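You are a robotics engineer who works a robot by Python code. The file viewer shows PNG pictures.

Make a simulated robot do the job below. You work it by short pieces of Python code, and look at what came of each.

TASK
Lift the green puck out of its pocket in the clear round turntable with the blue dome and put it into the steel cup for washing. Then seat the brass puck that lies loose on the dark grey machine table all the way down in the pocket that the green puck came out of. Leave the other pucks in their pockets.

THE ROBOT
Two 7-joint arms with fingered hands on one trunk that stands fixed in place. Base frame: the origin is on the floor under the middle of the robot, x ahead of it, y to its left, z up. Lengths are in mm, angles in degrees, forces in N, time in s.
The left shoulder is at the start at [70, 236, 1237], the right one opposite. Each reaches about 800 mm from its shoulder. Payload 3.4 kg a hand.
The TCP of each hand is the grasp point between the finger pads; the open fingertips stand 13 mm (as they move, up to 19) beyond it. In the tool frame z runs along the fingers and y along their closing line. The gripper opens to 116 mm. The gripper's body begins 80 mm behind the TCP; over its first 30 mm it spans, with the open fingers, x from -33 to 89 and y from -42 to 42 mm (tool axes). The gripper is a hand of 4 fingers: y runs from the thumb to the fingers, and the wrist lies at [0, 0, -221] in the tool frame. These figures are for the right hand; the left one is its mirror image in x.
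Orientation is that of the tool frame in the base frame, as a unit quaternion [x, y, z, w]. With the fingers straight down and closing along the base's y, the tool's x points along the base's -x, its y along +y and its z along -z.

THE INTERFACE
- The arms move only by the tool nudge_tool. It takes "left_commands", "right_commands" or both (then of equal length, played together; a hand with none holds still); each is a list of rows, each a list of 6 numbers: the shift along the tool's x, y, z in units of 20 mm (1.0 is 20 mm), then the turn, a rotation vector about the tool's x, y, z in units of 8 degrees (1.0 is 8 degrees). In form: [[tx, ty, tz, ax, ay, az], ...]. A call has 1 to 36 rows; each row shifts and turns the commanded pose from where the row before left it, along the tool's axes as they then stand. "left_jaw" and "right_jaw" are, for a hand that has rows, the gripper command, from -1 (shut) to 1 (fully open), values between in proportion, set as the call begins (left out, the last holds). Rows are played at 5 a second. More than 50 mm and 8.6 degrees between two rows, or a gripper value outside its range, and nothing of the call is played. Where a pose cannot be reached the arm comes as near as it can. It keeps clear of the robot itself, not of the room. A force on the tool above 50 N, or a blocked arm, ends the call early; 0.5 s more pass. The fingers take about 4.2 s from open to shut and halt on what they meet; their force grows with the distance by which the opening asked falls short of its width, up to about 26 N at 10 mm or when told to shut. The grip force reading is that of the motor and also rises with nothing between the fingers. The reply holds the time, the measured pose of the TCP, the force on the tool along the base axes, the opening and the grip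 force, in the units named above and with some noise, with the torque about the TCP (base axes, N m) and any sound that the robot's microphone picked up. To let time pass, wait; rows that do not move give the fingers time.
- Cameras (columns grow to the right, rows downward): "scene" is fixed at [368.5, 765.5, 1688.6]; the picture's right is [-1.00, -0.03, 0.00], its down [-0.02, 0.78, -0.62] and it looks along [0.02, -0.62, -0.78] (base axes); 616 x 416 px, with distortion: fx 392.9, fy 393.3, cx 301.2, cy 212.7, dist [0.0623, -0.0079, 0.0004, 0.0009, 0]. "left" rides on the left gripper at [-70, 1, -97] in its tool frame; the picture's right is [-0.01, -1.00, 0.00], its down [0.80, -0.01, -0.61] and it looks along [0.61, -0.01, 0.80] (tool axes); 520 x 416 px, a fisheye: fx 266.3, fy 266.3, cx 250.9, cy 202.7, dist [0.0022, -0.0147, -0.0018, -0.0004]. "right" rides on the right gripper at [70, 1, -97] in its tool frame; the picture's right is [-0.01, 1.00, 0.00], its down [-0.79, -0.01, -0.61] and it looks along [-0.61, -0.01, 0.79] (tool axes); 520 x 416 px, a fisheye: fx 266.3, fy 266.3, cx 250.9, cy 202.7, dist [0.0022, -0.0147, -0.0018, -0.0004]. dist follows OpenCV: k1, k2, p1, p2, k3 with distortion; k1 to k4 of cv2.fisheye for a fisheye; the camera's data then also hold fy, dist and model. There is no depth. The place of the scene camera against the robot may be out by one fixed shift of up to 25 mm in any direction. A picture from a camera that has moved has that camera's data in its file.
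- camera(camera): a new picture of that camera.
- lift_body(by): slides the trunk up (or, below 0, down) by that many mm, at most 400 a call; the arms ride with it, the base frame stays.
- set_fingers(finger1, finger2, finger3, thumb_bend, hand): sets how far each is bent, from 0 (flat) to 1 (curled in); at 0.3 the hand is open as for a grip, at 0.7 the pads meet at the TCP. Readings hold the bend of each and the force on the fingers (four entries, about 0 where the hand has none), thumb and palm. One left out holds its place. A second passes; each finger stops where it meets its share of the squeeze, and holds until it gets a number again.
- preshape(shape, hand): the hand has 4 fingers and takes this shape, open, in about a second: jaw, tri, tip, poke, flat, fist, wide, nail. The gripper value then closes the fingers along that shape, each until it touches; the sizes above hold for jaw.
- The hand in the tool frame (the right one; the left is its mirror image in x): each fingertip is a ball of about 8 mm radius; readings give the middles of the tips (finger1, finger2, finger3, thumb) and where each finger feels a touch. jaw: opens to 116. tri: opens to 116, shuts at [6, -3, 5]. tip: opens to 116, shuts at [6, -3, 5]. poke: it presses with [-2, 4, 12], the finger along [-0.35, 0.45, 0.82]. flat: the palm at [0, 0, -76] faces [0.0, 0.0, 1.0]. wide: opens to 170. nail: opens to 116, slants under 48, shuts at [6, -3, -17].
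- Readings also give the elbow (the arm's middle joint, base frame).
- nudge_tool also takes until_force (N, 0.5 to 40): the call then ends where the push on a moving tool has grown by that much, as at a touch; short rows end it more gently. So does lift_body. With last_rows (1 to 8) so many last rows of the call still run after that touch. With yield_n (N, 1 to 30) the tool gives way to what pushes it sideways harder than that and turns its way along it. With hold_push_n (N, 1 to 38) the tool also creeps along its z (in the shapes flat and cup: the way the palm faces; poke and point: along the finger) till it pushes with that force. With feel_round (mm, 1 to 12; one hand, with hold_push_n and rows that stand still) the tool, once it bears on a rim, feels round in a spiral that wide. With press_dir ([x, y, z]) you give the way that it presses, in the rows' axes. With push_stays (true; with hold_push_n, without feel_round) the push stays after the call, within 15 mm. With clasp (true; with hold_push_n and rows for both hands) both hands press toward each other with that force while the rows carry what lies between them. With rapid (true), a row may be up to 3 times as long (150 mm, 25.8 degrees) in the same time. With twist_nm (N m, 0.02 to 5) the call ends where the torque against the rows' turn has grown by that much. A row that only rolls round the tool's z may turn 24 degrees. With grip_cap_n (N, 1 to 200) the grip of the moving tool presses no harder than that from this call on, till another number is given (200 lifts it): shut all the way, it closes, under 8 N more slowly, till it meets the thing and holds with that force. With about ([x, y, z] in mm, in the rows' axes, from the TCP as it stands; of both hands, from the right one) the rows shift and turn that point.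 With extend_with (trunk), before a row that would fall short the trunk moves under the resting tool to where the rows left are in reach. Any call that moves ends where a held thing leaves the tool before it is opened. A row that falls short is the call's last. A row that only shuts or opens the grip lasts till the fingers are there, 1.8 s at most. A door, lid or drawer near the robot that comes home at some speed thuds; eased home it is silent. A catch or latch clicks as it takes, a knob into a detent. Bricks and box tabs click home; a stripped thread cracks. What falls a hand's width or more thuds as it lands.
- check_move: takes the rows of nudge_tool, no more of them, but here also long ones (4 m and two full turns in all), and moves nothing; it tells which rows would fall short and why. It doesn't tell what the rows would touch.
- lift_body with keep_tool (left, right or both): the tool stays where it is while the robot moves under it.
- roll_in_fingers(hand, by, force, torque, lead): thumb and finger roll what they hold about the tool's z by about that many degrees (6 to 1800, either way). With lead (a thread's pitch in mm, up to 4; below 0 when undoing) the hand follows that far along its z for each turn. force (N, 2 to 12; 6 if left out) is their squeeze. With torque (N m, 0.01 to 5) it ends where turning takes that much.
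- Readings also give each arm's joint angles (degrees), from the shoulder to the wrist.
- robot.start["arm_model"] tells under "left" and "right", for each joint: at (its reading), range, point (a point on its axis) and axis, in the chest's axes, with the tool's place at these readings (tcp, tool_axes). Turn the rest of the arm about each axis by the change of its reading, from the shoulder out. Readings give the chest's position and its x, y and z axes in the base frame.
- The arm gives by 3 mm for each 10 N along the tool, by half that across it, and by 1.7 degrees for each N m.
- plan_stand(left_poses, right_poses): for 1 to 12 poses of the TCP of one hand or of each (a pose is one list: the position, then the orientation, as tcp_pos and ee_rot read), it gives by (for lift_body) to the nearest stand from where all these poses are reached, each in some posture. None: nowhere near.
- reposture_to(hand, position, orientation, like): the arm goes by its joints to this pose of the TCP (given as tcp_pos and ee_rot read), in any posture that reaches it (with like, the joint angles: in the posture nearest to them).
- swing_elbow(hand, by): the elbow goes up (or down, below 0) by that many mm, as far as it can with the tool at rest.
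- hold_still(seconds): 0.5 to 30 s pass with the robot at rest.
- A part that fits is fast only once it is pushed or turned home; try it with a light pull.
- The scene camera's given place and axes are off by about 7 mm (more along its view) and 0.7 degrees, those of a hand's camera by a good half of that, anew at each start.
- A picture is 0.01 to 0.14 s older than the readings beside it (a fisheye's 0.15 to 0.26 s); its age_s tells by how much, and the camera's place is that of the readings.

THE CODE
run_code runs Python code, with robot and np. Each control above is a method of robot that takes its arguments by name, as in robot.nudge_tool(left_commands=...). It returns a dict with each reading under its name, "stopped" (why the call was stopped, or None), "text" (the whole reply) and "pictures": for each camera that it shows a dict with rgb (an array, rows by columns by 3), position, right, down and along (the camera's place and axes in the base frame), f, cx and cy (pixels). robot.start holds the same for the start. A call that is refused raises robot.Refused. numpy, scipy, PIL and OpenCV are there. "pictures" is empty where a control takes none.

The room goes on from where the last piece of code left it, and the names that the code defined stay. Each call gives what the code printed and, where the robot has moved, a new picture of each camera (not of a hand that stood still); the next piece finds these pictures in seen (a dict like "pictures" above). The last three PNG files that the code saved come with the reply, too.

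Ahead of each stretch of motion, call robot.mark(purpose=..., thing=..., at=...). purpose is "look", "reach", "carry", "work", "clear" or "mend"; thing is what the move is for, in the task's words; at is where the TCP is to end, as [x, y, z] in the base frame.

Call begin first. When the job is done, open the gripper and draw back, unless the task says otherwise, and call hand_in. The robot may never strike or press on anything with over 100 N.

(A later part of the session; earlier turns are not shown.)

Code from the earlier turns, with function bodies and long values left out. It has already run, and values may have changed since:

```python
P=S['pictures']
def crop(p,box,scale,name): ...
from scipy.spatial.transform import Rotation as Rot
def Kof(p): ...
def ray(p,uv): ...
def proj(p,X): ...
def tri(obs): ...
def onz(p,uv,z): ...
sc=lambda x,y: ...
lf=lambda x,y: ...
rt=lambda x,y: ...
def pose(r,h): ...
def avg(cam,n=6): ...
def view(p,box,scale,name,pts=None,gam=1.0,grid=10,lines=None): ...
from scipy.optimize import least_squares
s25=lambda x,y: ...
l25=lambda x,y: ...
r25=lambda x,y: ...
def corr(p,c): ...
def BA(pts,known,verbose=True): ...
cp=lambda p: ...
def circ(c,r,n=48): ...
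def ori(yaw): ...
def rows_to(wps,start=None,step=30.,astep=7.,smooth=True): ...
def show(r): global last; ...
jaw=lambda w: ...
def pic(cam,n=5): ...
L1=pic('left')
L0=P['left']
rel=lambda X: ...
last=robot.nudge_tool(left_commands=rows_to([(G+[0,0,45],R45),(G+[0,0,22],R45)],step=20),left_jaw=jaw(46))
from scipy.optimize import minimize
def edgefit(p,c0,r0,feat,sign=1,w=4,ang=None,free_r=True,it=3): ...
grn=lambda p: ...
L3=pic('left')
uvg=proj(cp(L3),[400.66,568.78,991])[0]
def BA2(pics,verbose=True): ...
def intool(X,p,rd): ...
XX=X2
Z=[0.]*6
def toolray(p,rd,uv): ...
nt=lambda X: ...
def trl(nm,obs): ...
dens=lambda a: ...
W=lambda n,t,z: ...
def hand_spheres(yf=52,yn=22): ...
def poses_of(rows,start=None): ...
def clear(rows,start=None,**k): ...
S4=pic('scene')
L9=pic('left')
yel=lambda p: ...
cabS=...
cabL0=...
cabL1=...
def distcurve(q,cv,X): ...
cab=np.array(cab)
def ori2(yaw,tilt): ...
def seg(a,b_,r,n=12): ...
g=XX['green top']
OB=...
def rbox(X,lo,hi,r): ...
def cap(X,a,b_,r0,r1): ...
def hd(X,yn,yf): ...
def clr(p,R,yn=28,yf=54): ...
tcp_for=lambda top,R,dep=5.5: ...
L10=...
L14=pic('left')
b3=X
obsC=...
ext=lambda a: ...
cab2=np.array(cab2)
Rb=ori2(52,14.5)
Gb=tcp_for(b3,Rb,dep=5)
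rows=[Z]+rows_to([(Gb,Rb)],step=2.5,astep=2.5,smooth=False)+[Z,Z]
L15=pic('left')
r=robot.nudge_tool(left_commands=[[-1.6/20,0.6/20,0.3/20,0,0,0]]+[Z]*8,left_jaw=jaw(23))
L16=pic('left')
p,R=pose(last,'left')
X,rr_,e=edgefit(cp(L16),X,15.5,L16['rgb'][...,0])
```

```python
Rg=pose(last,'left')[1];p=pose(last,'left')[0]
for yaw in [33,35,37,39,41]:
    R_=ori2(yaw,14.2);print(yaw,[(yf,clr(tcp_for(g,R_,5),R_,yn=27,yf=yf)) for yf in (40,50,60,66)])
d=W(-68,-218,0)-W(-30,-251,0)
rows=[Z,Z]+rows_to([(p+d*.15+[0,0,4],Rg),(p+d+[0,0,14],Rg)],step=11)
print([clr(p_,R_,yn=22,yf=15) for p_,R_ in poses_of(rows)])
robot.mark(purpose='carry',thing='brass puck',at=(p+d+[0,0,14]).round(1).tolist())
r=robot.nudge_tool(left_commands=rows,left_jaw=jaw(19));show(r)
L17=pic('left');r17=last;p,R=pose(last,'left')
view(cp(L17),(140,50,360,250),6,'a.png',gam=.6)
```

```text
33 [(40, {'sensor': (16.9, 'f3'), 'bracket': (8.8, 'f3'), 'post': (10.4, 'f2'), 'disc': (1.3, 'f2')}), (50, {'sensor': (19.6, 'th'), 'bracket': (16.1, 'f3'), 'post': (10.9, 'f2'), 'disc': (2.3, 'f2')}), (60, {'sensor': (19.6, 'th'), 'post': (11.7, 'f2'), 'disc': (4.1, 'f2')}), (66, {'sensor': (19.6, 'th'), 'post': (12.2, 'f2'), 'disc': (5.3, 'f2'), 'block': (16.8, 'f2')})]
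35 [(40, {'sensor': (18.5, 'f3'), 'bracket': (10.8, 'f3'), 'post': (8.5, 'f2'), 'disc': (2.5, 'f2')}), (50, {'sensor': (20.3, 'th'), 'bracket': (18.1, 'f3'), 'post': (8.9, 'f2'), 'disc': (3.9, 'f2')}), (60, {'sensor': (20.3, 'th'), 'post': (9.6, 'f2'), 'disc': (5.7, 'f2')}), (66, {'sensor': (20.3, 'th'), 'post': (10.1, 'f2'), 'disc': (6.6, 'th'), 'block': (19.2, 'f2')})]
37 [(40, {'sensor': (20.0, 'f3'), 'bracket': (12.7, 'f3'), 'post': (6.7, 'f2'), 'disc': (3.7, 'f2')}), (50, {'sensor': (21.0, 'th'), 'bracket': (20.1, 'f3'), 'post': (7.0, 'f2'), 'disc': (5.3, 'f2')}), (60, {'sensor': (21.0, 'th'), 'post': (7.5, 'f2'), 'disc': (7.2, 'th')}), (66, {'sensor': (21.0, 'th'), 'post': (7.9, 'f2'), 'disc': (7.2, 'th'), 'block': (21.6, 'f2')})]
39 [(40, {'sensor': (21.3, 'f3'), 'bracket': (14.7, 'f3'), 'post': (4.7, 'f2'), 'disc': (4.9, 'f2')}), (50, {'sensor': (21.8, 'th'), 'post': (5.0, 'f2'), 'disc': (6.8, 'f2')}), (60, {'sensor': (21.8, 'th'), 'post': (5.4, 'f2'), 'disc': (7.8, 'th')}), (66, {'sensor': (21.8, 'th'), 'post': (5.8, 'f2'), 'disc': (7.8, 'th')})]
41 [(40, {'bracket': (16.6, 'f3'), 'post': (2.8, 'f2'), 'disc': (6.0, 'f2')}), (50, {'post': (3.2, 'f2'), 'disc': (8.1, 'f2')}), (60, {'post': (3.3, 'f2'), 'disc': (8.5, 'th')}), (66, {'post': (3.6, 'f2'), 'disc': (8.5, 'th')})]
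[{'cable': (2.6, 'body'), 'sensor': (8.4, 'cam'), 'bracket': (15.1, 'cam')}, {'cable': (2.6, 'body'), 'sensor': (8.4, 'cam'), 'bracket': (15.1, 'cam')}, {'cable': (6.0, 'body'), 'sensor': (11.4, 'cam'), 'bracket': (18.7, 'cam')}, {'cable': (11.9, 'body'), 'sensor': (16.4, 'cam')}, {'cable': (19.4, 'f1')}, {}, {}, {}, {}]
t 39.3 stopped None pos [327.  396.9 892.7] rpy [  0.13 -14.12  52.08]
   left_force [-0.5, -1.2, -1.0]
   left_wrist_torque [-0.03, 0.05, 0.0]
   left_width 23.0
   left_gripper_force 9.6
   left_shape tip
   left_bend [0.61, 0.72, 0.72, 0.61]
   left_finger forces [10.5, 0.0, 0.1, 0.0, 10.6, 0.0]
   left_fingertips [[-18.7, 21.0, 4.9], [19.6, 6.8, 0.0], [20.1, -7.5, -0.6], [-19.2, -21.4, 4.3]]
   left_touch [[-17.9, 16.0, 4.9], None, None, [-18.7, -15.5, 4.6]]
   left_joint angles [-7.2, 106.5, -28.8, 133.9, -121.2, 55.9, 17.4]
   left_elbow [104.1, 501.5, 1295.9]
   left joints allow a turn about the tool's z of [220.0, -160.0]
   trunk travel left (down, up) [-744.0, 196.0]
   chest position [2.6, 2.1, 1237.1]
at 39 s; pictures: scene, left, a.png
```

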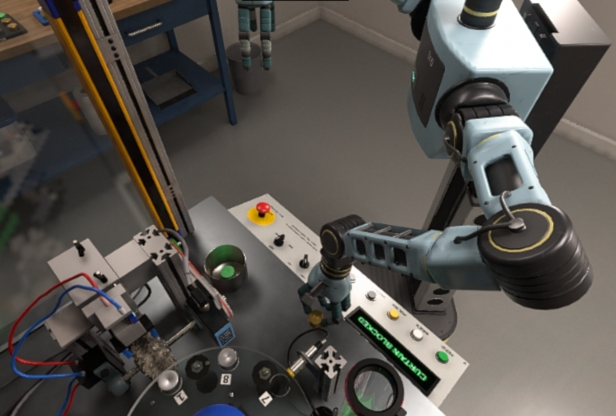

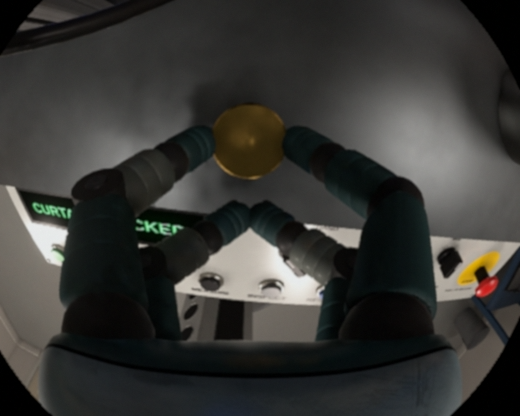

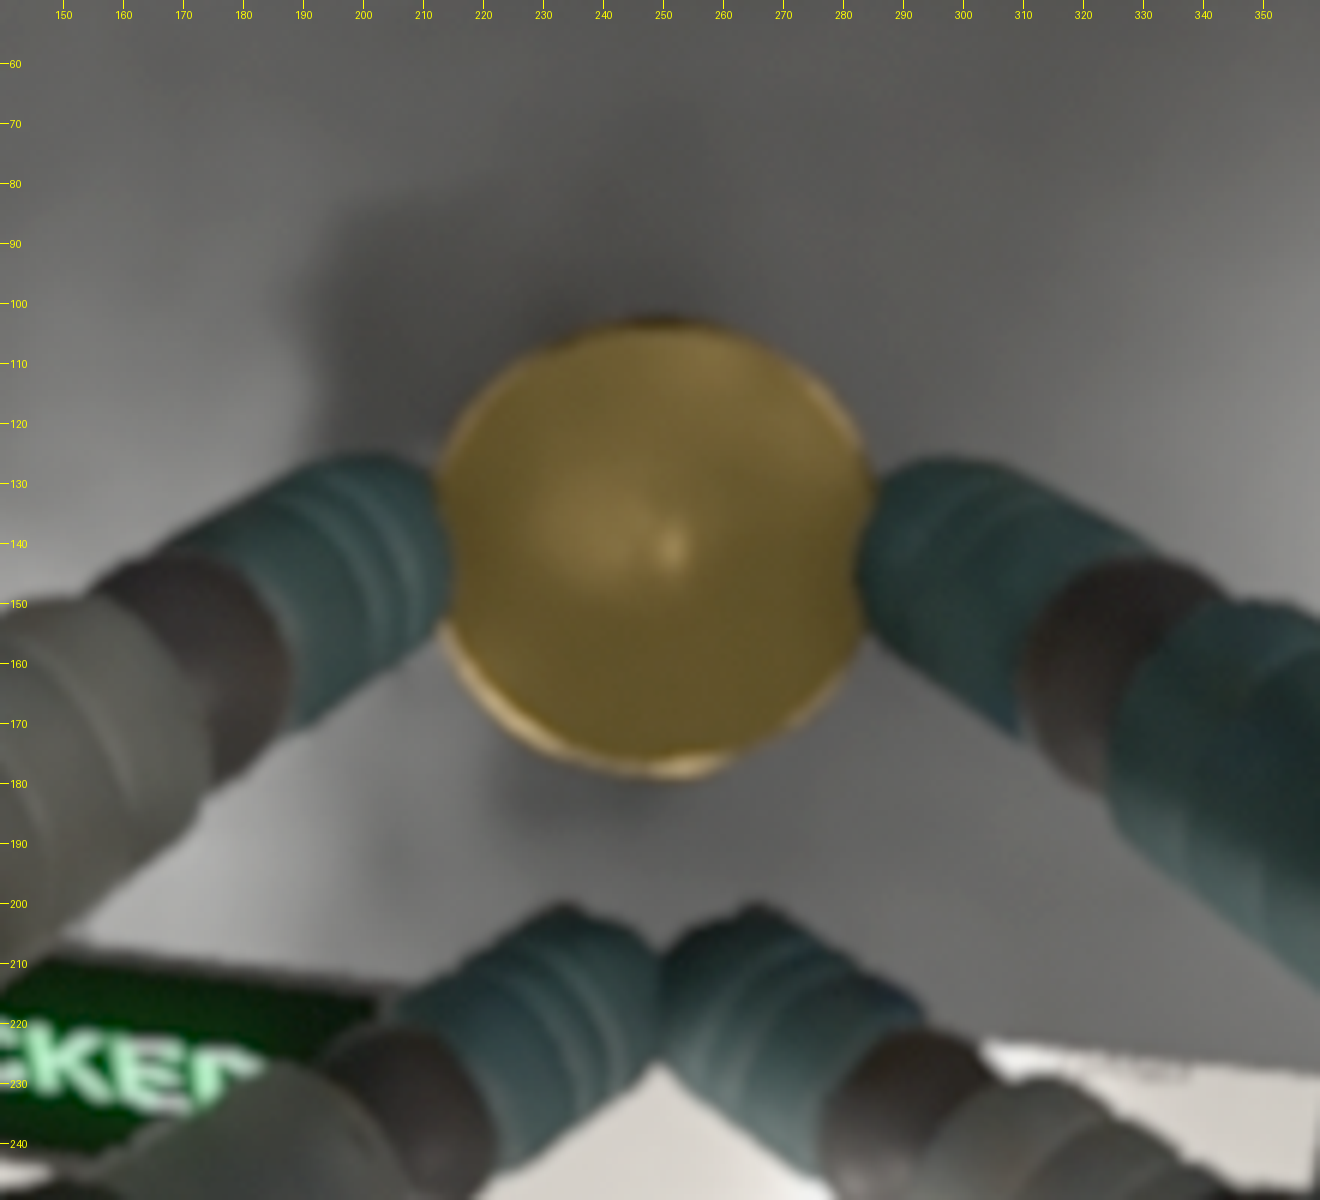

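```python
Ri=ori2(36,14.15)
Gi=tcp_for(g,Ri,4.5);hov=Gi+[0,0,26]
robot.mark(purpose='carry',thing='brass puck',at=hov.round(1).tolist())
r=robot.set_fingers(finger2=0.33,finger3=0.38,hand='left');show(r)
p,R=pose(last,'left');print(nt(p),nt(hov))
rows=rows_to([(p+[-3,-5,60],R),(W(-80,-225,1040),ori2(46,14.15)),(W(-10,-255,1066),ori2(40,14.15)),(hov+[0,0,42],Ri),(hov,Ri)],step=24)
def puckclr(p_,R_):
    top=p_+R_.apply([-19.2,0,4.7])+[0,0,4.5];o={}
    for k,O in OB.items():
        dr=np.linalg.norm(O[:,:2]-top[:2],axis=1)-16;dz=np.maximum(O[:,2]-top[2],top[2]-25-O[:,2])
        m=(np.hypot(np.maximum(dr,0),np.maximum(dz,0))-O[:,3]).min()
        if m<22:o[k]=round(float(m),1)
    return o
for p_,R_ in poses_of(rows): print(nt(p_),clr(p_,R_,yn=22,yf=62),puckclr(p_,R_))
print(robot.check_move(left_commands=rows)['text'])
L18=pic('left');view(cp(L18),(140,50,360,250),4,'a.png',gam=.6)
```

```text
t 40.7 stopped None pos [327.  397.  892.7] rpy [  0.13 -14.12  52.08]
   left_force [-1.0, 0.3, -0.8]
   left_mean force [0.08, -0.03, -1.45]
   left_wrist_torque [0.0, 0.01, -0.01]
   left_width 27.3
   left_gripper_force 9.4
   left_shape fingers
   left_bend [0.61, 0.39, 0.39, 0.61]
   left_finger forces [9.6, 0.0, 0.1, 0.0, 9.5, 0.1]
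   left_fingertips [[-18.7, 21.0, 4.9], [19.0, 52.8, 5.8], [19.2, -52.9, 5.5], [-18.9, -21.0, 4.8]]
   left_touch [[-18.1, 16.7, 4.9], None, None, [-19.0, -16.4, 4.8]]
   left_joint angles [-7.1, 106.5, -28.9, 133.9, -121.1, 55.8, 17.4]
   left_elbow [104.1, 501.5, 1295.9]
   trunk travel left (down, up) [-744.0, 196.0]
   chest position [2.6, 2.1, 1237.1]
[ -85.75 -213.31  892.7 ] [  67.46 -285.46 1012.47]
[ -86.7  -213.07  902.77] {} {}
[ -88.28 -212.67  919.47] {} {}
[ -89.68 -212.67  941.43] {} {}
[ -89.23 -214.16  964.58] {} {}
[ -86.85 -217.13  987.61] {} {}
[ -83.84 -220.58 1010.59] {} {}
[ -77.71 -224.98 1030.8 ] {} {}
[ -64.1  -231.66 1044.38] {} {}
[ -44.93 -240.03 1053.03] {} {}
[ -24.45 -248.75 1059.83] {} {}
[  -3.59 -257.39 1063.15] {} {}
[  17.8  -265.93 1061.86] {} {}
[  39.4  -274.43 1058.64] {'post': (21.8, 'f2')} {}
[  57.22 -281.43 1051.88] {} {}
[  65.84 -284.83 1037.85] {} {}
[  67.46 -285.46 1022.59] {'post': (21.1, 'f2')} {'sensor': 13.9}
[  67.46 -285.46 1012.47] {'post': (18.1, 'f2')} {'sensor': 6.8, 'disc': 17.6}
every row is in reach
left fingertips at the last pose, as now bent (base frame): [[386.0, 586.0, 1013.0], [337.0, 590.0, 1002.0], [400.0, 504.0, 1003.0], [410.0, 552.0, 1013.0]]
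at 41 s; pictures: scene, left, a.png
```

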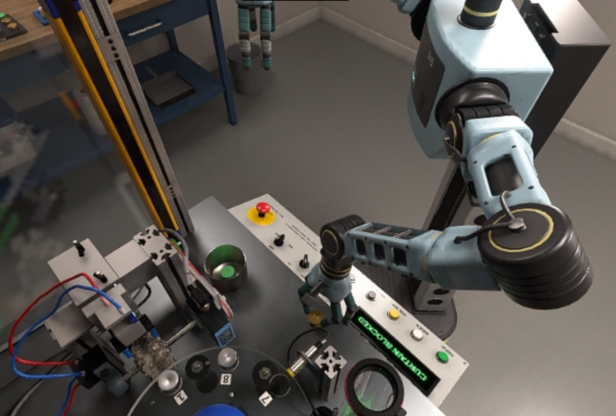

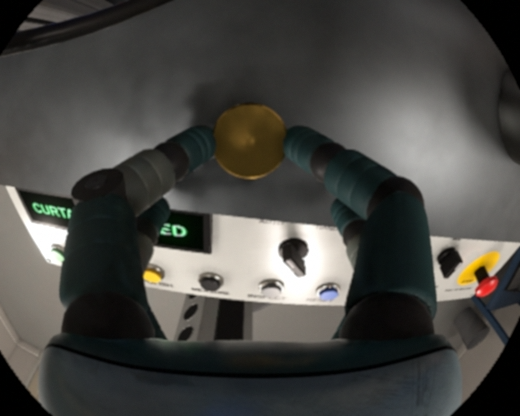

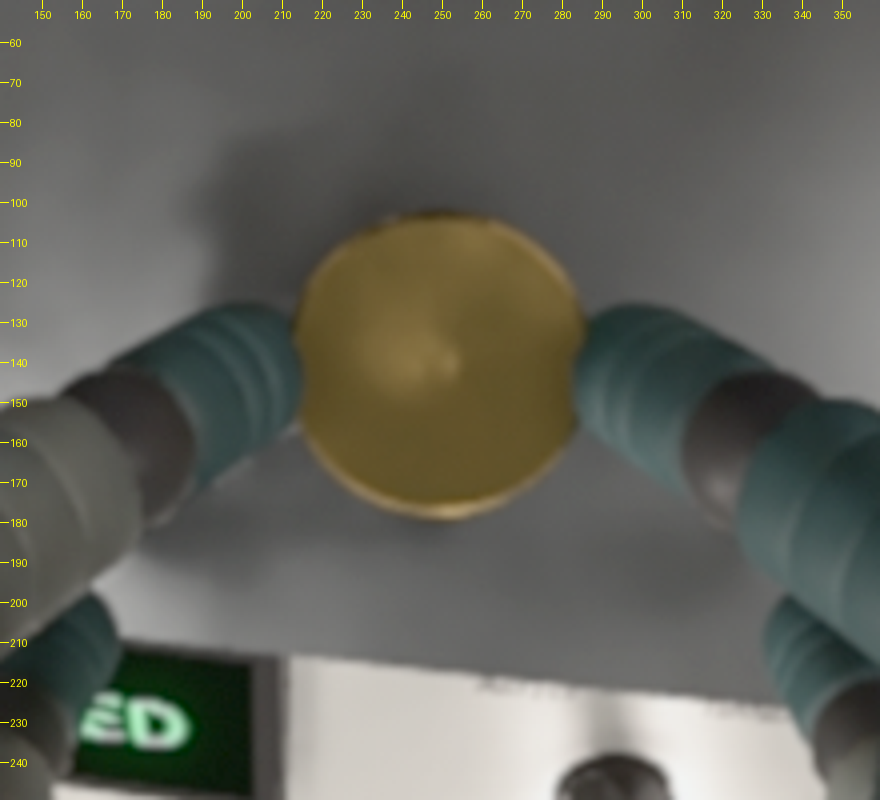

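```python
Ri=ori2(37,14.15);Gi=tcp_for(g,Ri,4.5);hov=Gi+[0,0,19]
rows=rows_to([(p+[-3,-5,60],R),(W(-80,-225,1035),ori2(46,14.15)),(W(-10,-255,1060),ori2(40,14.15)),(hov+[0,0,45],Ri),(hov,Ri)],step=24)
robot.mark(purpose='carry',thing='brass puck',at=hov.round(1).tolist())
r=robot.nudge_tool(left_commands=rows+[Z,Z]);show(r);print(hov)
L19=pic('left');r19=last;S5=pic('scene')
ref=[XX[k] for k in ['l7a','l7b','l7c','l7d','screw','lab6 c1','lab6 c2','lab8 c1','lab8 c2','post top','puck8','pocket6']]
view(cp(L19),(140,10,360,230),6,'a.png',gam=.6,pts=ref,lines=[circ([g[0],g[1],974.5],16.5)])
view(cp(L19),(0,0,520,416),2.8,'b.png',gam=.6,pts=ref,grid=20)
```

```text
t 44.5 stopped None pos [ 383.   554.8 1005.9] rpy [ -0.26 -14.57  36.94]
   left_force [-0.8, -0.1, -1.8]
   left_mean force [0.5, 0.09, -1.92]
   left_wrist_torque [-0.01, 0.01, 0.02]
   left_width 27.2
   left_gripper_force 9.1
   left_shape fingers
   left_bend [0.61, 0.39, 0.39, 0.61]
   left_finger forces [9.6, 0.2, 0.0, 0.0, 9.6, 0.0]
   left_fingertips [[-18.7, 21.0, 4.9], [19.0, 52.8, 5.8], [19.2, -52.9, 5.5], [-18.9, -21.0, 4.8]]
   left_touch [[-17.4, 15.5, 4.9], None, None, [-19.5, -16.1, 5.0]]
   left_joint angles [17.3, 116.9, -40.3, 107.2, -79.9, 52.5, -48.5]
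   left_elbow [59.2, 485.9, 1346.9]
   left joints allow a turn about the tool's z of [120.0, -250.0]
   trunk travel left (down, up) [-744.0, 196.0]
   chest position [2.6, 2.6, 1237.3]
[ 384.52  556.08 1005.47]
at 45 s; pictures: scene, left, a.png, b.png
```

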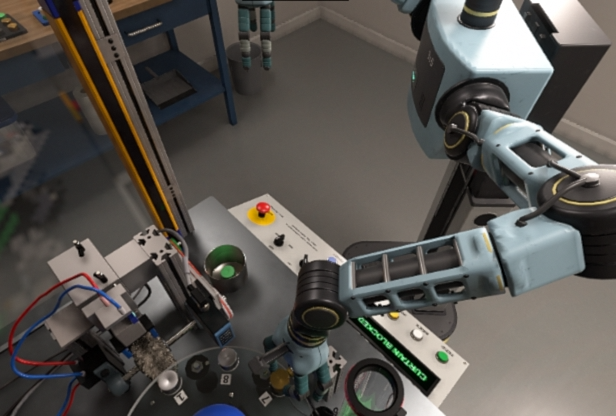

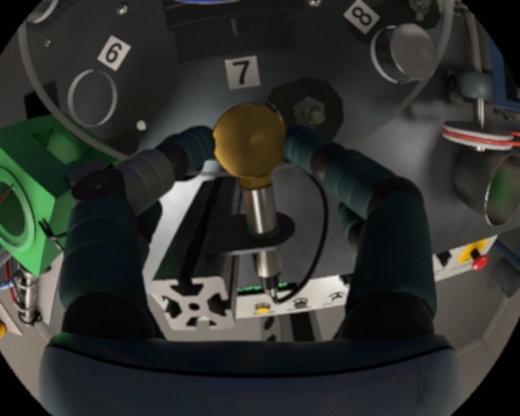

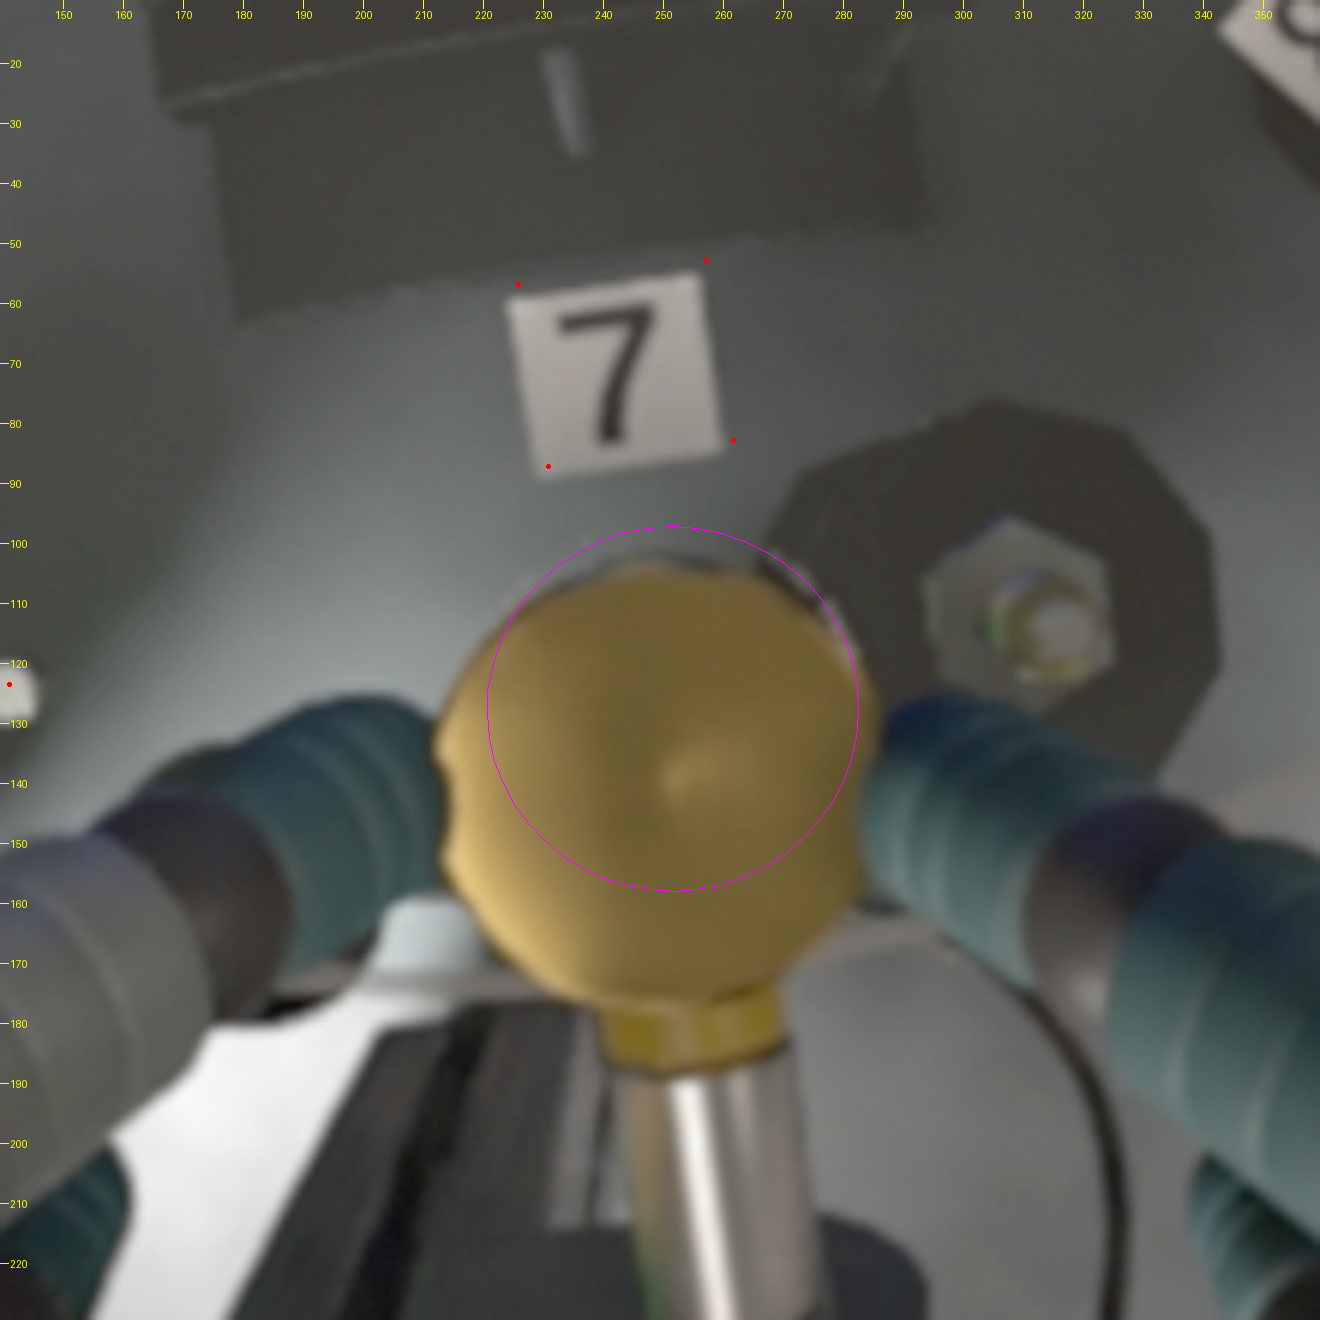

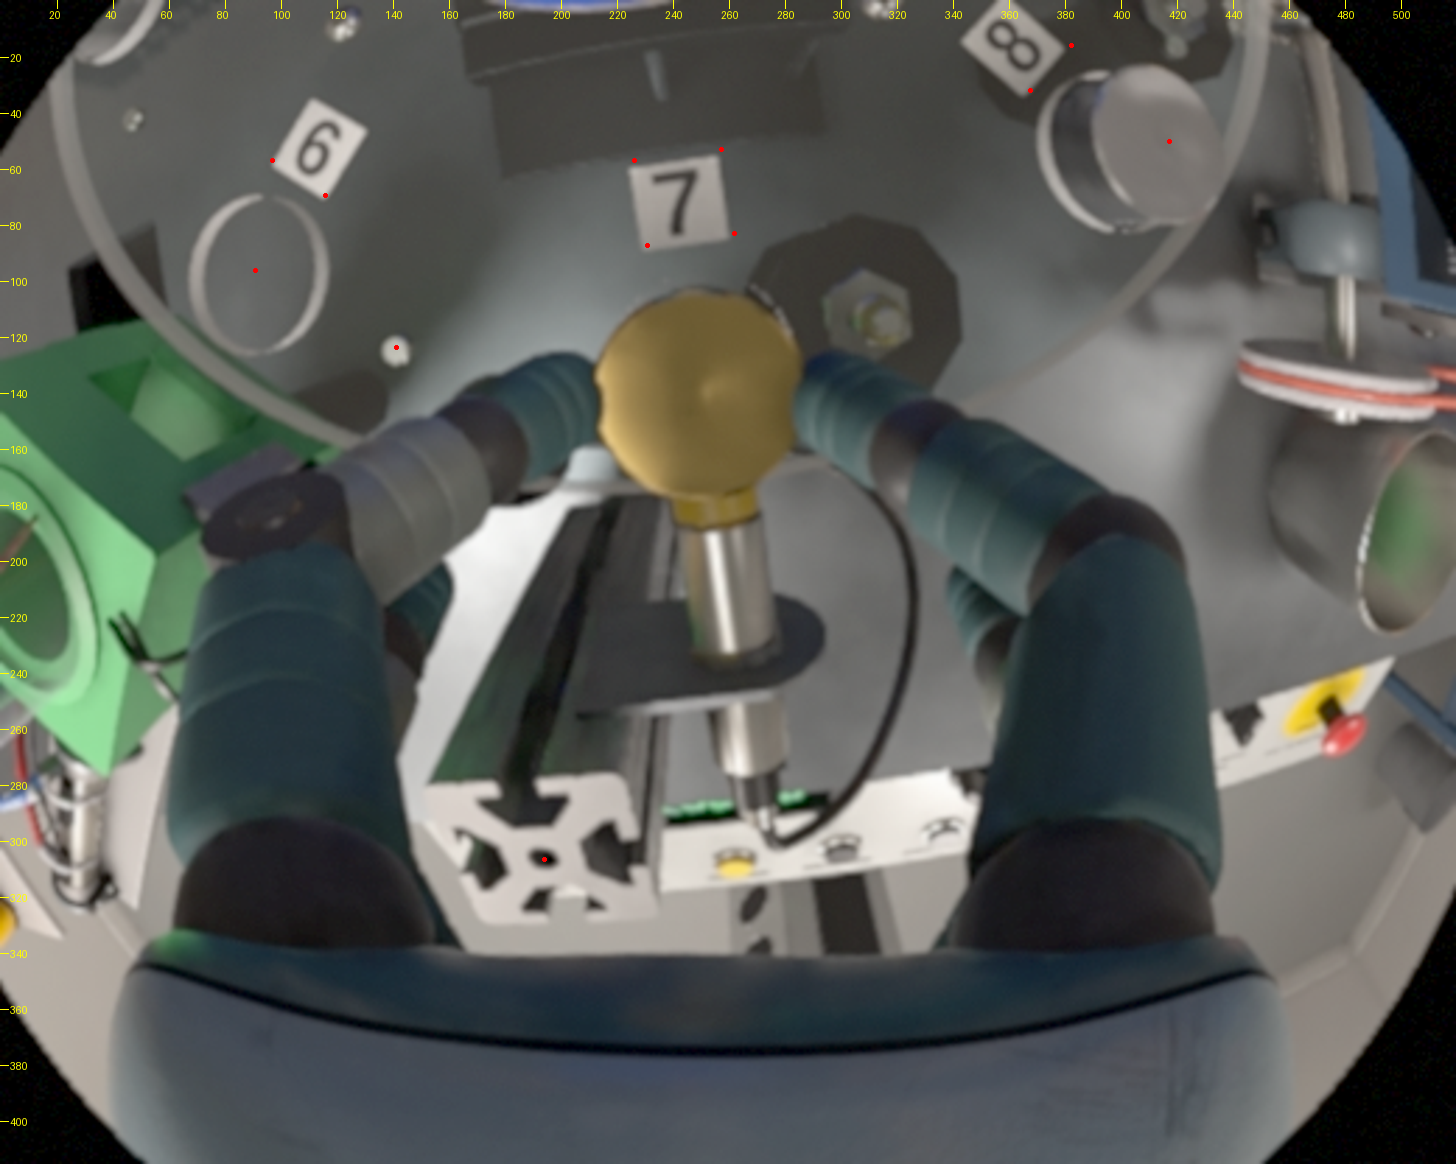

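```python
def plane_pts(q,uvs,z): return np.array([onz(cp(q),u,z) for u in uvs])
u3=[(229,41.5),(269.3,41.8),(268.8,79),(230.3,78.6),(92.3,41.5),(71,25),(408.3,39.3),(429.7,24)]
u19=[(224,59),(256,54.7),(260.2,84.5),(229,89.3),(116.5,70.7),(97,57.5),(366.2,34),(380.3,17.3)]
z3=974.2;A=plane_pts(L3,u3,z3)
def f(x):
    B=plane_pts(L19,u19,x[2]);m=A[:4].mean(0)
    return ((Rot.from_euler('z',x[3],degrees=True).apply(A-m)+m)[:,:2]+x[:2]-B[:,:2]).ravel()*np.repeat([1,1,1,1,.5,.5,.5,.5],2)
s=least_squares(f,[0,0,974,0]);print(s.x,s.fun)
# pocket rim in the earlier close view
rim=plane_pts(L3,[(209.7,124),(212.5,113),(220,100.5),(231,92),(250,88.2),(268,92),(280,101.5),(286,112),(289,126)],z3)
s2=least_squares(lambda x:np.linalg.norm(rim[:,:2]-x[:2],axis=1)-x[2],[400,568,17]);print('rim',s2.x,s2.fun)
g3=onz(cp(L3),uvg,z3+16.2);print('green',g3,'label',A[:4].mean(0))
pk=np.r_[s2.x[:2]+s.x[:2],s.x[2]];pkg=np.r_[g3[:2]+s.x[:2],s.x[2]];print('pocket now',pk,pkg)
p,R=pose(last,'left');print('pinch',p+R.apply([-18.9,0,4.8]))
for dz in [3.5,5,6.5]:
    print(edgefit(cp(L19),onz(cp(L19),(249,141),p[2]+dz),15.5,yel(L19),ang=np.r_[np.arange(-30,105,5),np.arange(145,195,5),np.arange(255,280,5)]))
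p18,R18=pose(r18,'left')
for dz in [3.5,5,6.5]:
    X,rr_,e=edgefit(cp(L18),onz(cp(L18),(249,141),p18[2]+dz),15.5,yel(L18),ang=np.r_[np.arange(-15,120,5),np.arange(165,300,5)]);uv=proj(cp(L18),X)[0];print(uv,rr_,onz(cp(L19),uv,p[2]+dz))
view(cp(L19),(200,85,300,195),12,'a.png',gam=.6,lines=[circ(pk,s2.x[2])])
view(cp(S5),(250,350,310,410),18,'b.png',gam=.6)
view(cp(S4),(250,350,310,410),18,'c.png',gam=.6)
```

```text
[ -1.56  -0.73 973.37  -0.04] [ 0.08 -0.35 -0.29 -0.04 -0.13 -0.03  0.41  0.08 -0.03  0.43 -0.11  0.02
 -0.01  0.21  0.    0.01]
rim [401.73 569.54  17.87] [ 0.16 -0.2  -0.08  0.11 -0.06  0.15  0.01 -0.19  0.08]
green [400.44 568.75 990.4 ] label [423.13 590.87 974.2 ]
pocket now [400.17 568.81 973.37] [398.88 568.03 973.37]
pinch [ 398.6   566.5  1006.01]
(array([ 398.78,  567.94, 1009.4 ]), np.float64(15.58805435789378), np.float64(0.16278196977950188))
(array([ 398.99,  568.1 , 1010.9 ]), np.float64(15.368428702069695), np.float64(0.15888086124763667))
(array([ 399.2 ,  568.26, 1012.4 ]), np.float64(15.146327626400346), np.float64(0.16380244285561574))
Traceback (most recent call last):
  File "code39", line 18, in <module>
    p18,R18=pose(r18,'left')
                 ^^^
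NameError: name 'r18' is not defined
at 45 s; pictures: none, as the robot has not moved
```

```python
view(cp(L19),(200,85,300,195),10,'a.png',gam=.6,lines=[circ(pk,s2.x[2])])
gray=lambda q:q['rgb'].mean(2)
Sg=edgefit(cp(P['scene']),g,15.7,grn(P['scene']),w=2);print('green, scene',Sg)
Sb=edgefit(cp(S5),onz(cp(S5),(279,380),1010),15.7,yel(S5),w=2);print('brass, scene',Sb)
view(cp(S5),(250,350,310,410),16,'b.png',gam=.6,lines=[circ(Sb[0],15.7)])
view(cp(S4),(250,350,310,410),16,'c.png',gam=.6,lines=[circ([Sg[0][0],Sg[0][1],974.5],17)])
```

```text
green, scene (array([400.16, 568.31, 991.1 ]), np.float64(16.106592877302575), np.float64(0.033352051433215735))
brass, scene (array([ 398.86,  568.41, 1010.  ]), np.float64(15.314224973150822), np.float64(0.42729181907517777))
at 45 s; pictures: a.png, b.png, c.png
```

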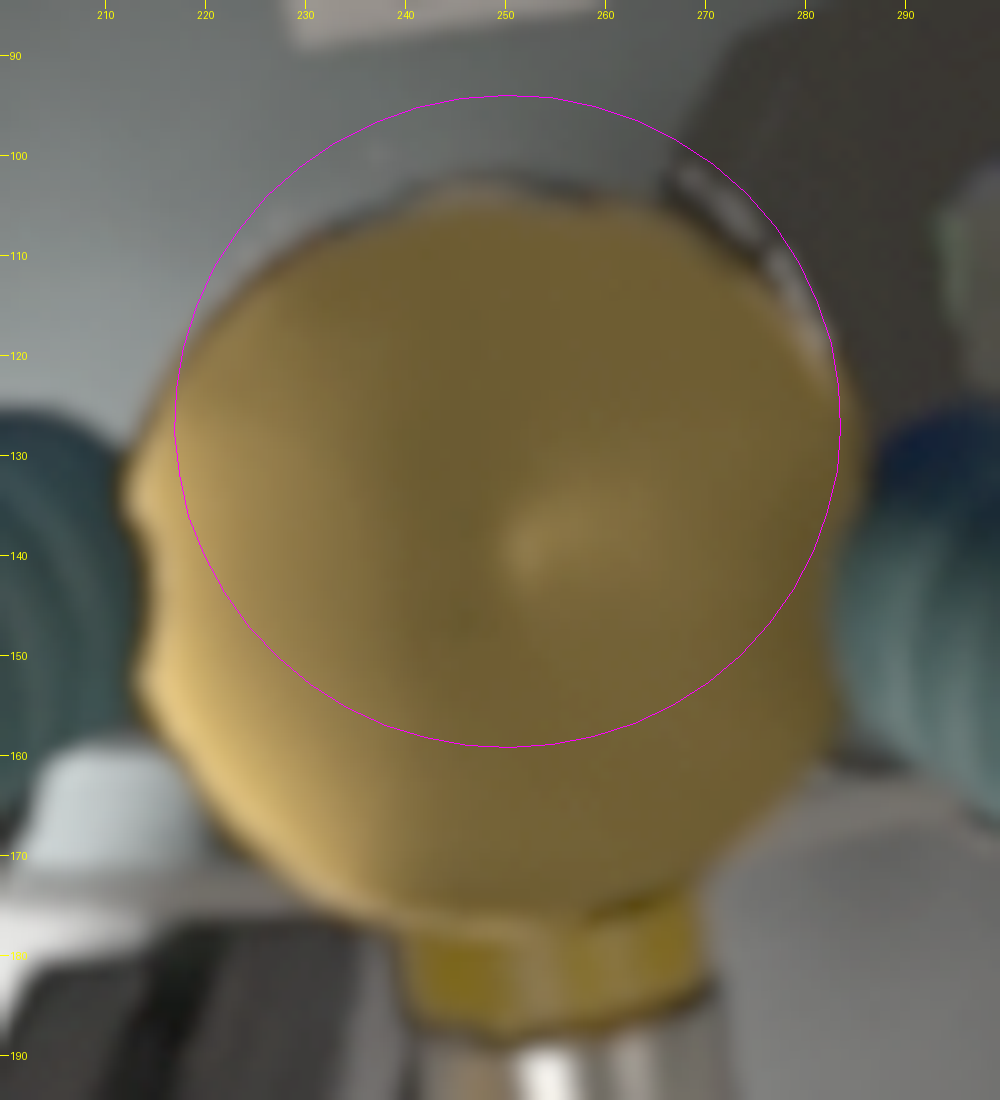

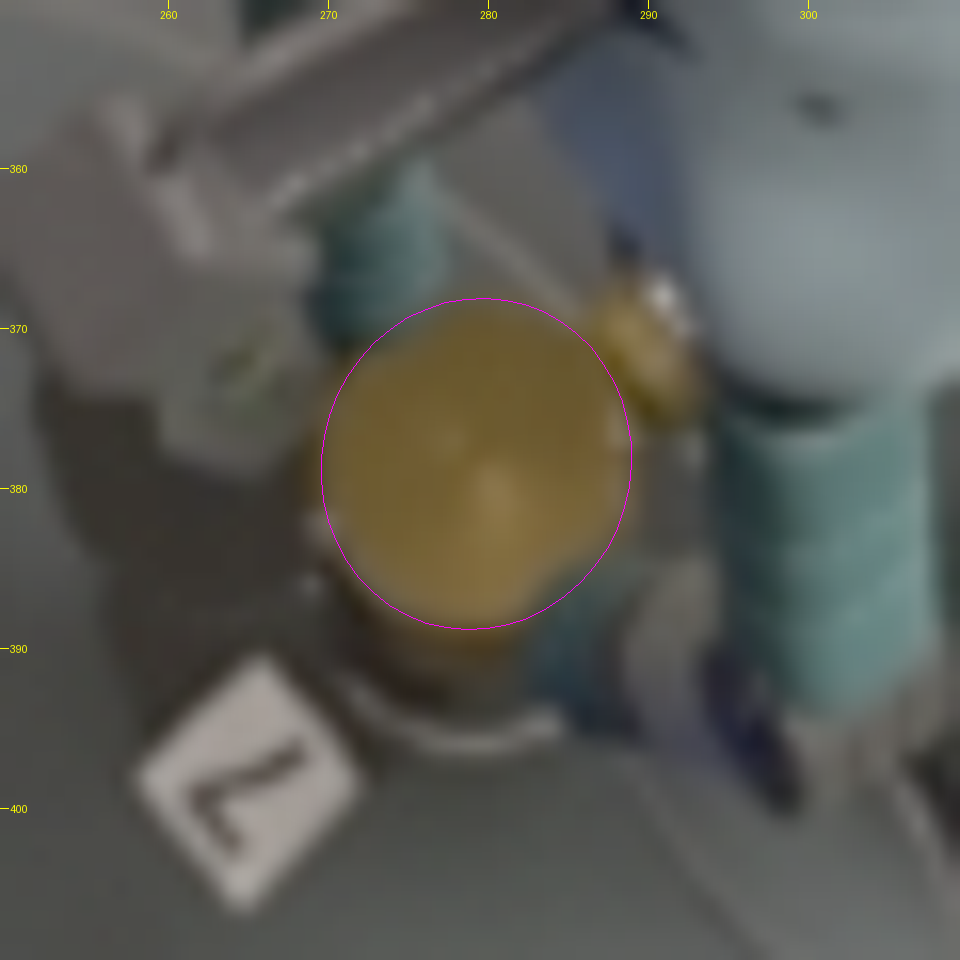

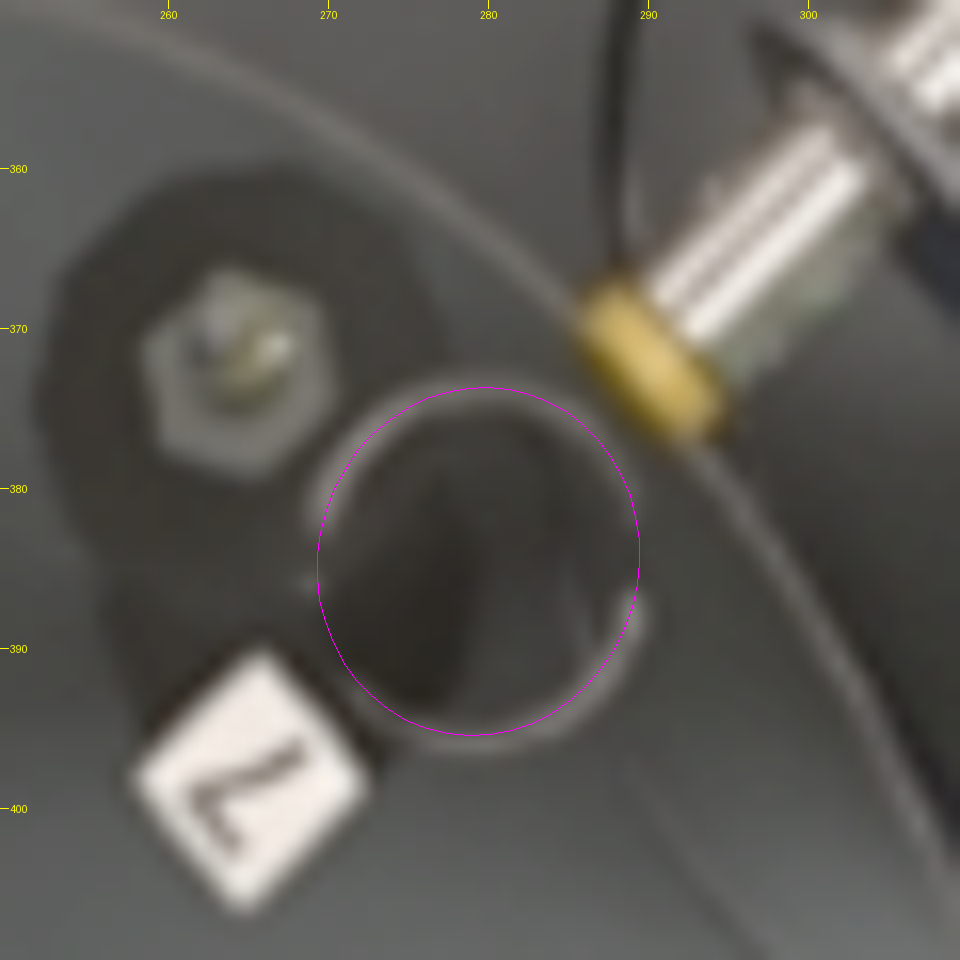

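```python
p,R=pose(last,'left')
wrow=lambda d:np.r_[R.inv().apply(d)/20,0,0,0].tolist()
rows=[wrow([1.3,0.6,-3])]+[wrow([0,0,-2.5])]*2+[wrow([0,0,-2])]*9
robot.mark(purpose='carry',thing='brass puck',at=[384.3,555.4,986])
r=robot.nudge_tool(left_commands=rows,until_force=5);show(r)
L20=pic('left');r20=last;S6=pic('scene')
view(cp(L20),(140,30,360,250),6,'a.png',gam=.6)
view(cp(S6),(210,335,340,416),10,'b.png',gam=.6,lines=[circ(Sg[0],16)])
```

```text
t 47.2 stopped stopped in row 11 (left hand): the force on the tool changed by as much as was asked; the commanded pose now lies on the row's line, as far along as the tool got pos [386.1 556.7 989.2] rpy [ -0.15 -14.6   36.93]
   left_force [-0.2, 0.4, 1.4]
   left_wrist_torque [-0.01, -0.01, -0.01]
   left_width 27.2
   left_gripper_force 10.2
   left_shape fingers
   left_bend [0.61, 0.39, 0.39, 0.61]
   left_finger forces [10.1, 0.1, 0.1, 0.0, 10.2, 0.0]
   left_fingertips [[-18.7, 21.0, 4.9], [19.0, 52.8, 5.8], [19.2, -52.9, 5.5], [-18.2, -21.4, 4.0]]
   left_touch [[-18.2, 15.4, 4.8], None, None, [-19.6, -16.1, 5.1]]
   left_joint angles [15.6, 115.0, -40.7, 106.5, -82.2, 50.6, -47.4]
   left_elbow [63.4, 493.8, 1337.3]
   left joints allow a turn about the tool's z of [120.0, -260.0]
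   trunk travel left (down, up) [-744.0, 196.0]
   chest position [2.3, 2.1, 1237.3]
   stopped in row 11 (left hand) the force on the tool changed by as much as was asked; the commanded pose now lies on the row's line, as far along as the tool got
at 47 s; pictures: scene, left, a.png, b.png
```

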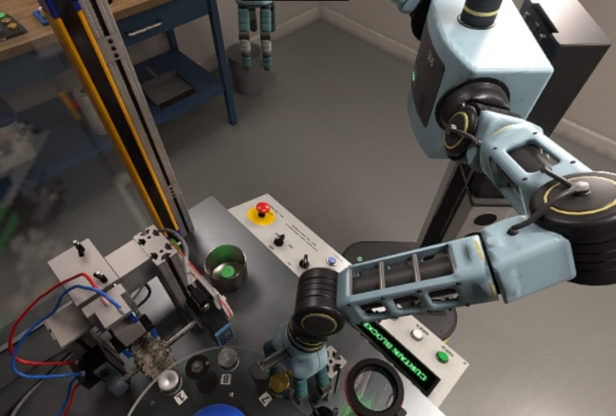

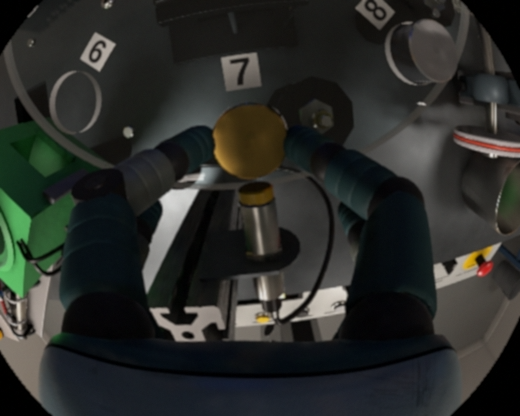

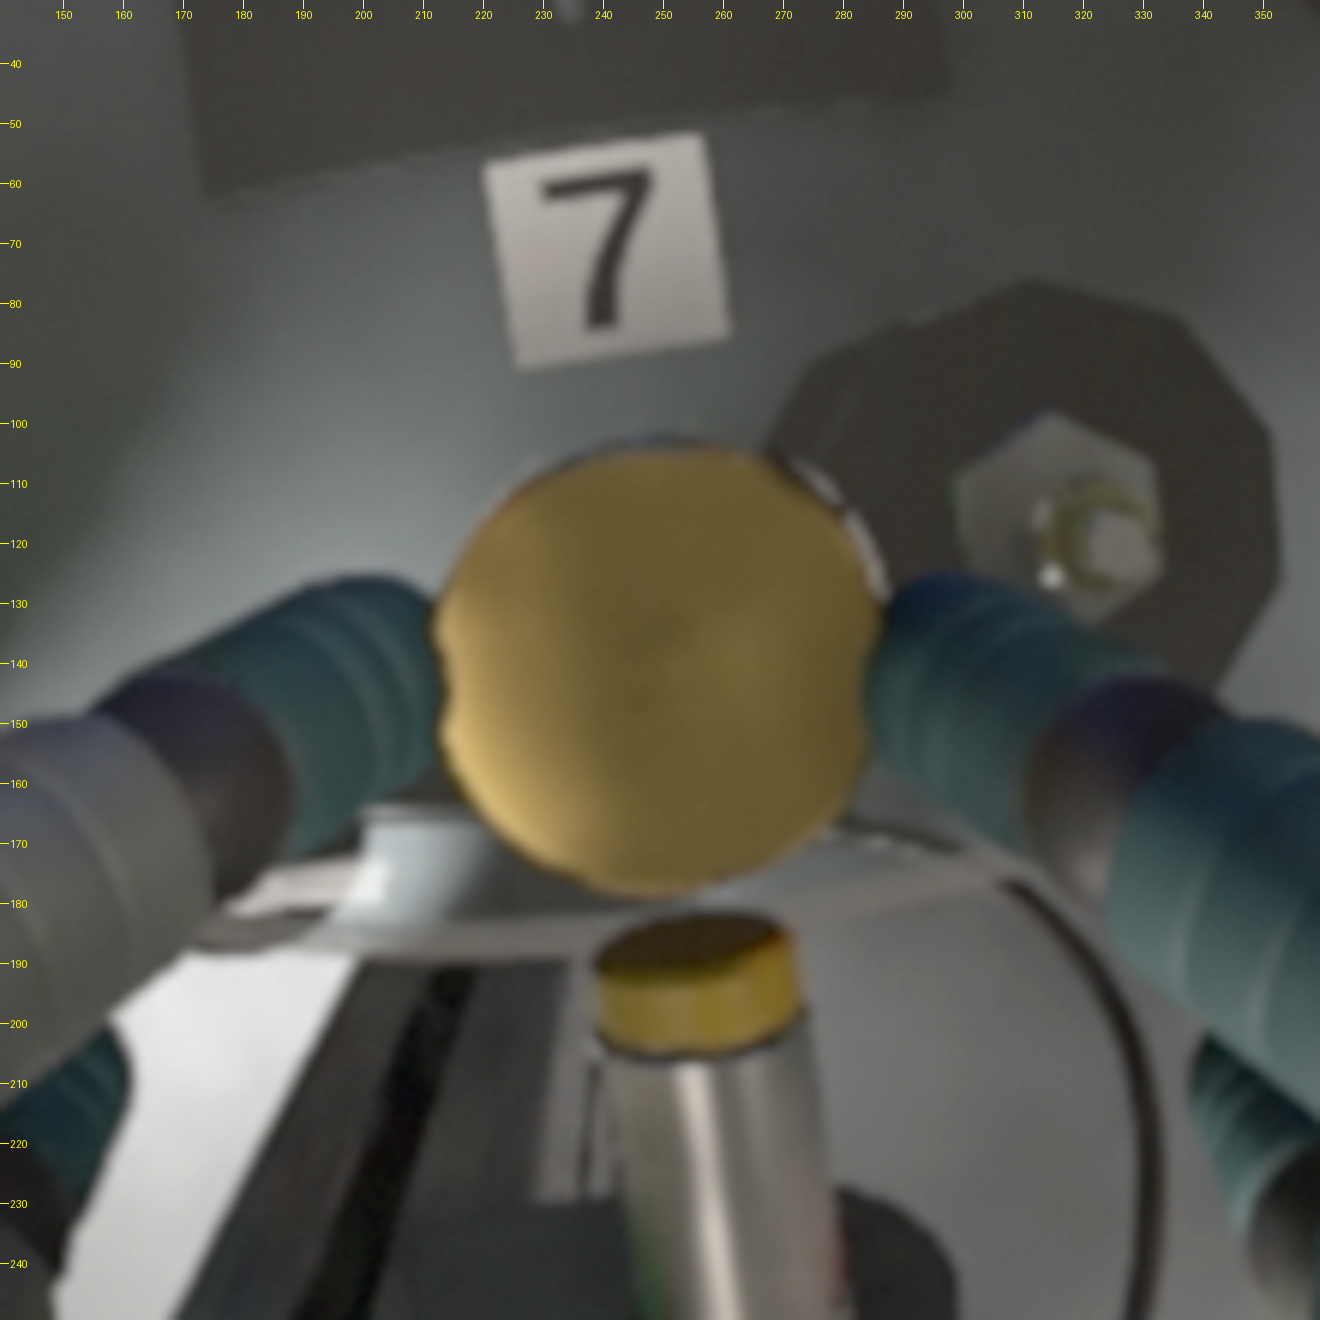

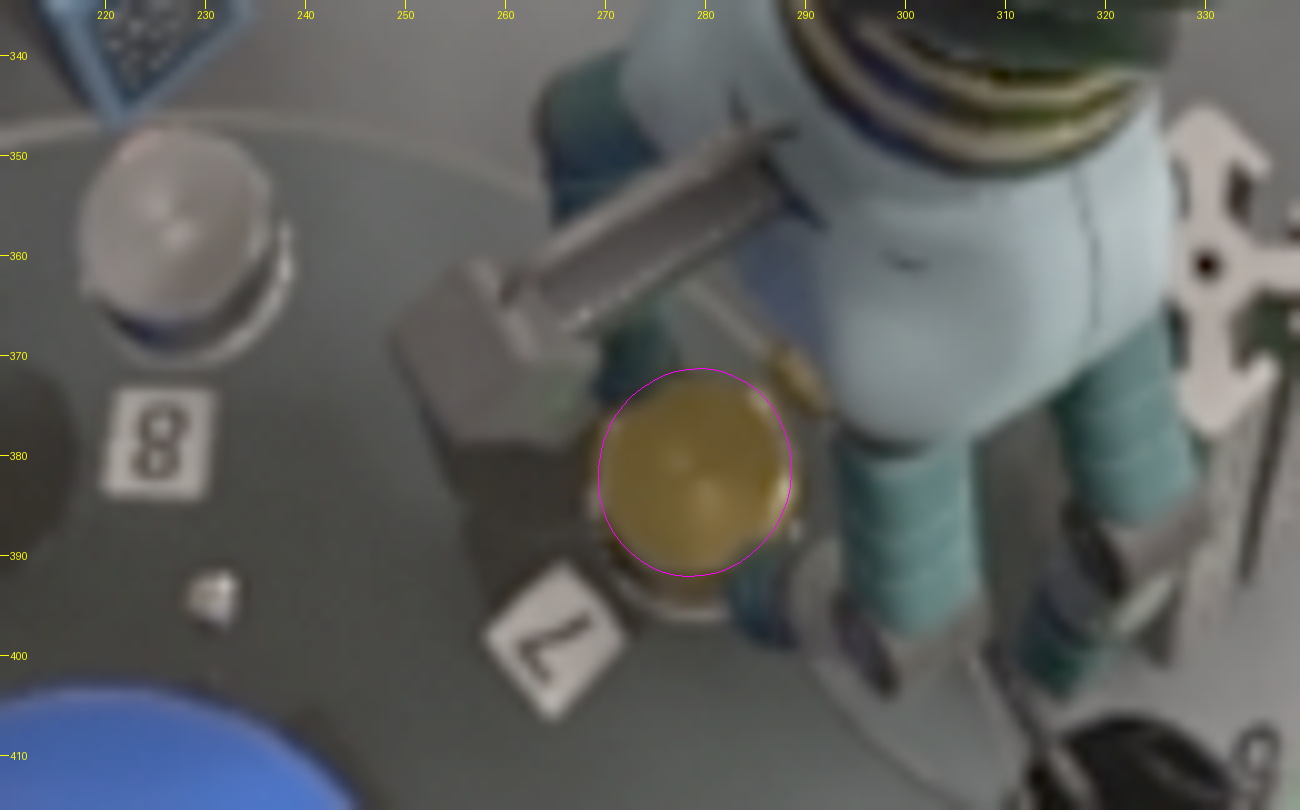

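```python
view(cp(L20),(30,10,160,150),9,'a.png',gam=.6)
view(cp(L20),(340,0,480,110),9,'b.png',gam=.6)
p,R=pose(last,'left')
for z in [989,991,993]:
    print('L20',edgefit(cp(L20),onz(cp(L20),(249,141),z),15.5,yel(L20),ang=np.r_[np.arange(-30,105,5),np.arange(145,285,5)]))
    print('L3 ',edgefit(cp(L3),onz(cp(L3),(248.5,143.5),z),15.5,L3['rgb'][...,1].astype(float)-L3['rgb'][...,0],ang=np.arange(120,330,5)))
for z in [880,882,884]:
    print('L15',edgefit(cp(L15),onz(cp(L15),(249,140),z),15.5,yel(L15)))
    print('L10',edgefit(cp(L10),onz(cp(L10),(251.5,74),z),16,yel(L10),ang=np.arange(130,400,6)))
print('scene brass',edgefit(cp(S6),Sg[0],15.7,yel(S6),w=2),'green',Sg)
p6=XX['pocket6']
view(cp(L3),(25,25,105,115),12,'c.png',gam=.6,lines=[circ(onz(cp(L3),(60.5,71),974),17),circ(onz(cp(L3),(60.5,71),974)-[0,0,6],17)])
```

```text
L20 (array([400.22, 568.62, 989.  ]), np.float64(16.35635569216233), np.float64(0.10610905031217044))
L3  (array([400.45, 568.63, 989.  ]), np.float64(16.239514281842784), np.float64(0.09703929423723245))
L20 (array([400.49, 568.83, 991.  ]), np.float64(16.06366986011563), np.float64(0.11610508663451569))
L3  (array([401.12, 569.27, 991.  ]), np.float64(15.911008523484835), np.float64(0.09281529449310977))
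L20 (array([400.76, 569.03, 993.  ]), np.float64(15.770060245401014), np.float64(0.0965537956736906))
L3  (array([401.76, 569.9 , 993.  ]), np.float64(15.573098234307047), np.float64(0.08435280173791071))
L15 (array([339.95, 462.22, 880.  ]), np.float64(16.187490224779793), np.float64(0.17764797490216466))
L10 (array([351.95, 457.11, 880.  ]), np.float64(16.185237221661946), np.float64(0.10106304197971738))
L15 (array([340.18, 462.49, 882.  ]), np.float64(15.89274887503679), np.float64(0.17516186792602717))
L10 (array([351.88, 456.97, 882.  ]), np.float64(15.910276436504832), np.float64(0.0946760969542364))
L15 (array([340.41, 462.75, 884.  ]), np.float64(15.597030634112862), np.float64(0.17267015086752746))
L10 (array([351.82, 456.82, 884.  ]), np.float64(15.62685074656863), np.float64(0.09275817279107024))
scene brass (array([399.03, 568.58, 991.1 ]), np.float64(15.129262996540346), np.float64(0.32190398619398053)) green (array([400.16, 568.31, 991.1 ]), np.float64(16.106592877302575), np.float64(0.033352051433215735))
at 47 s; pictures: a.png, b.png, c.png
```

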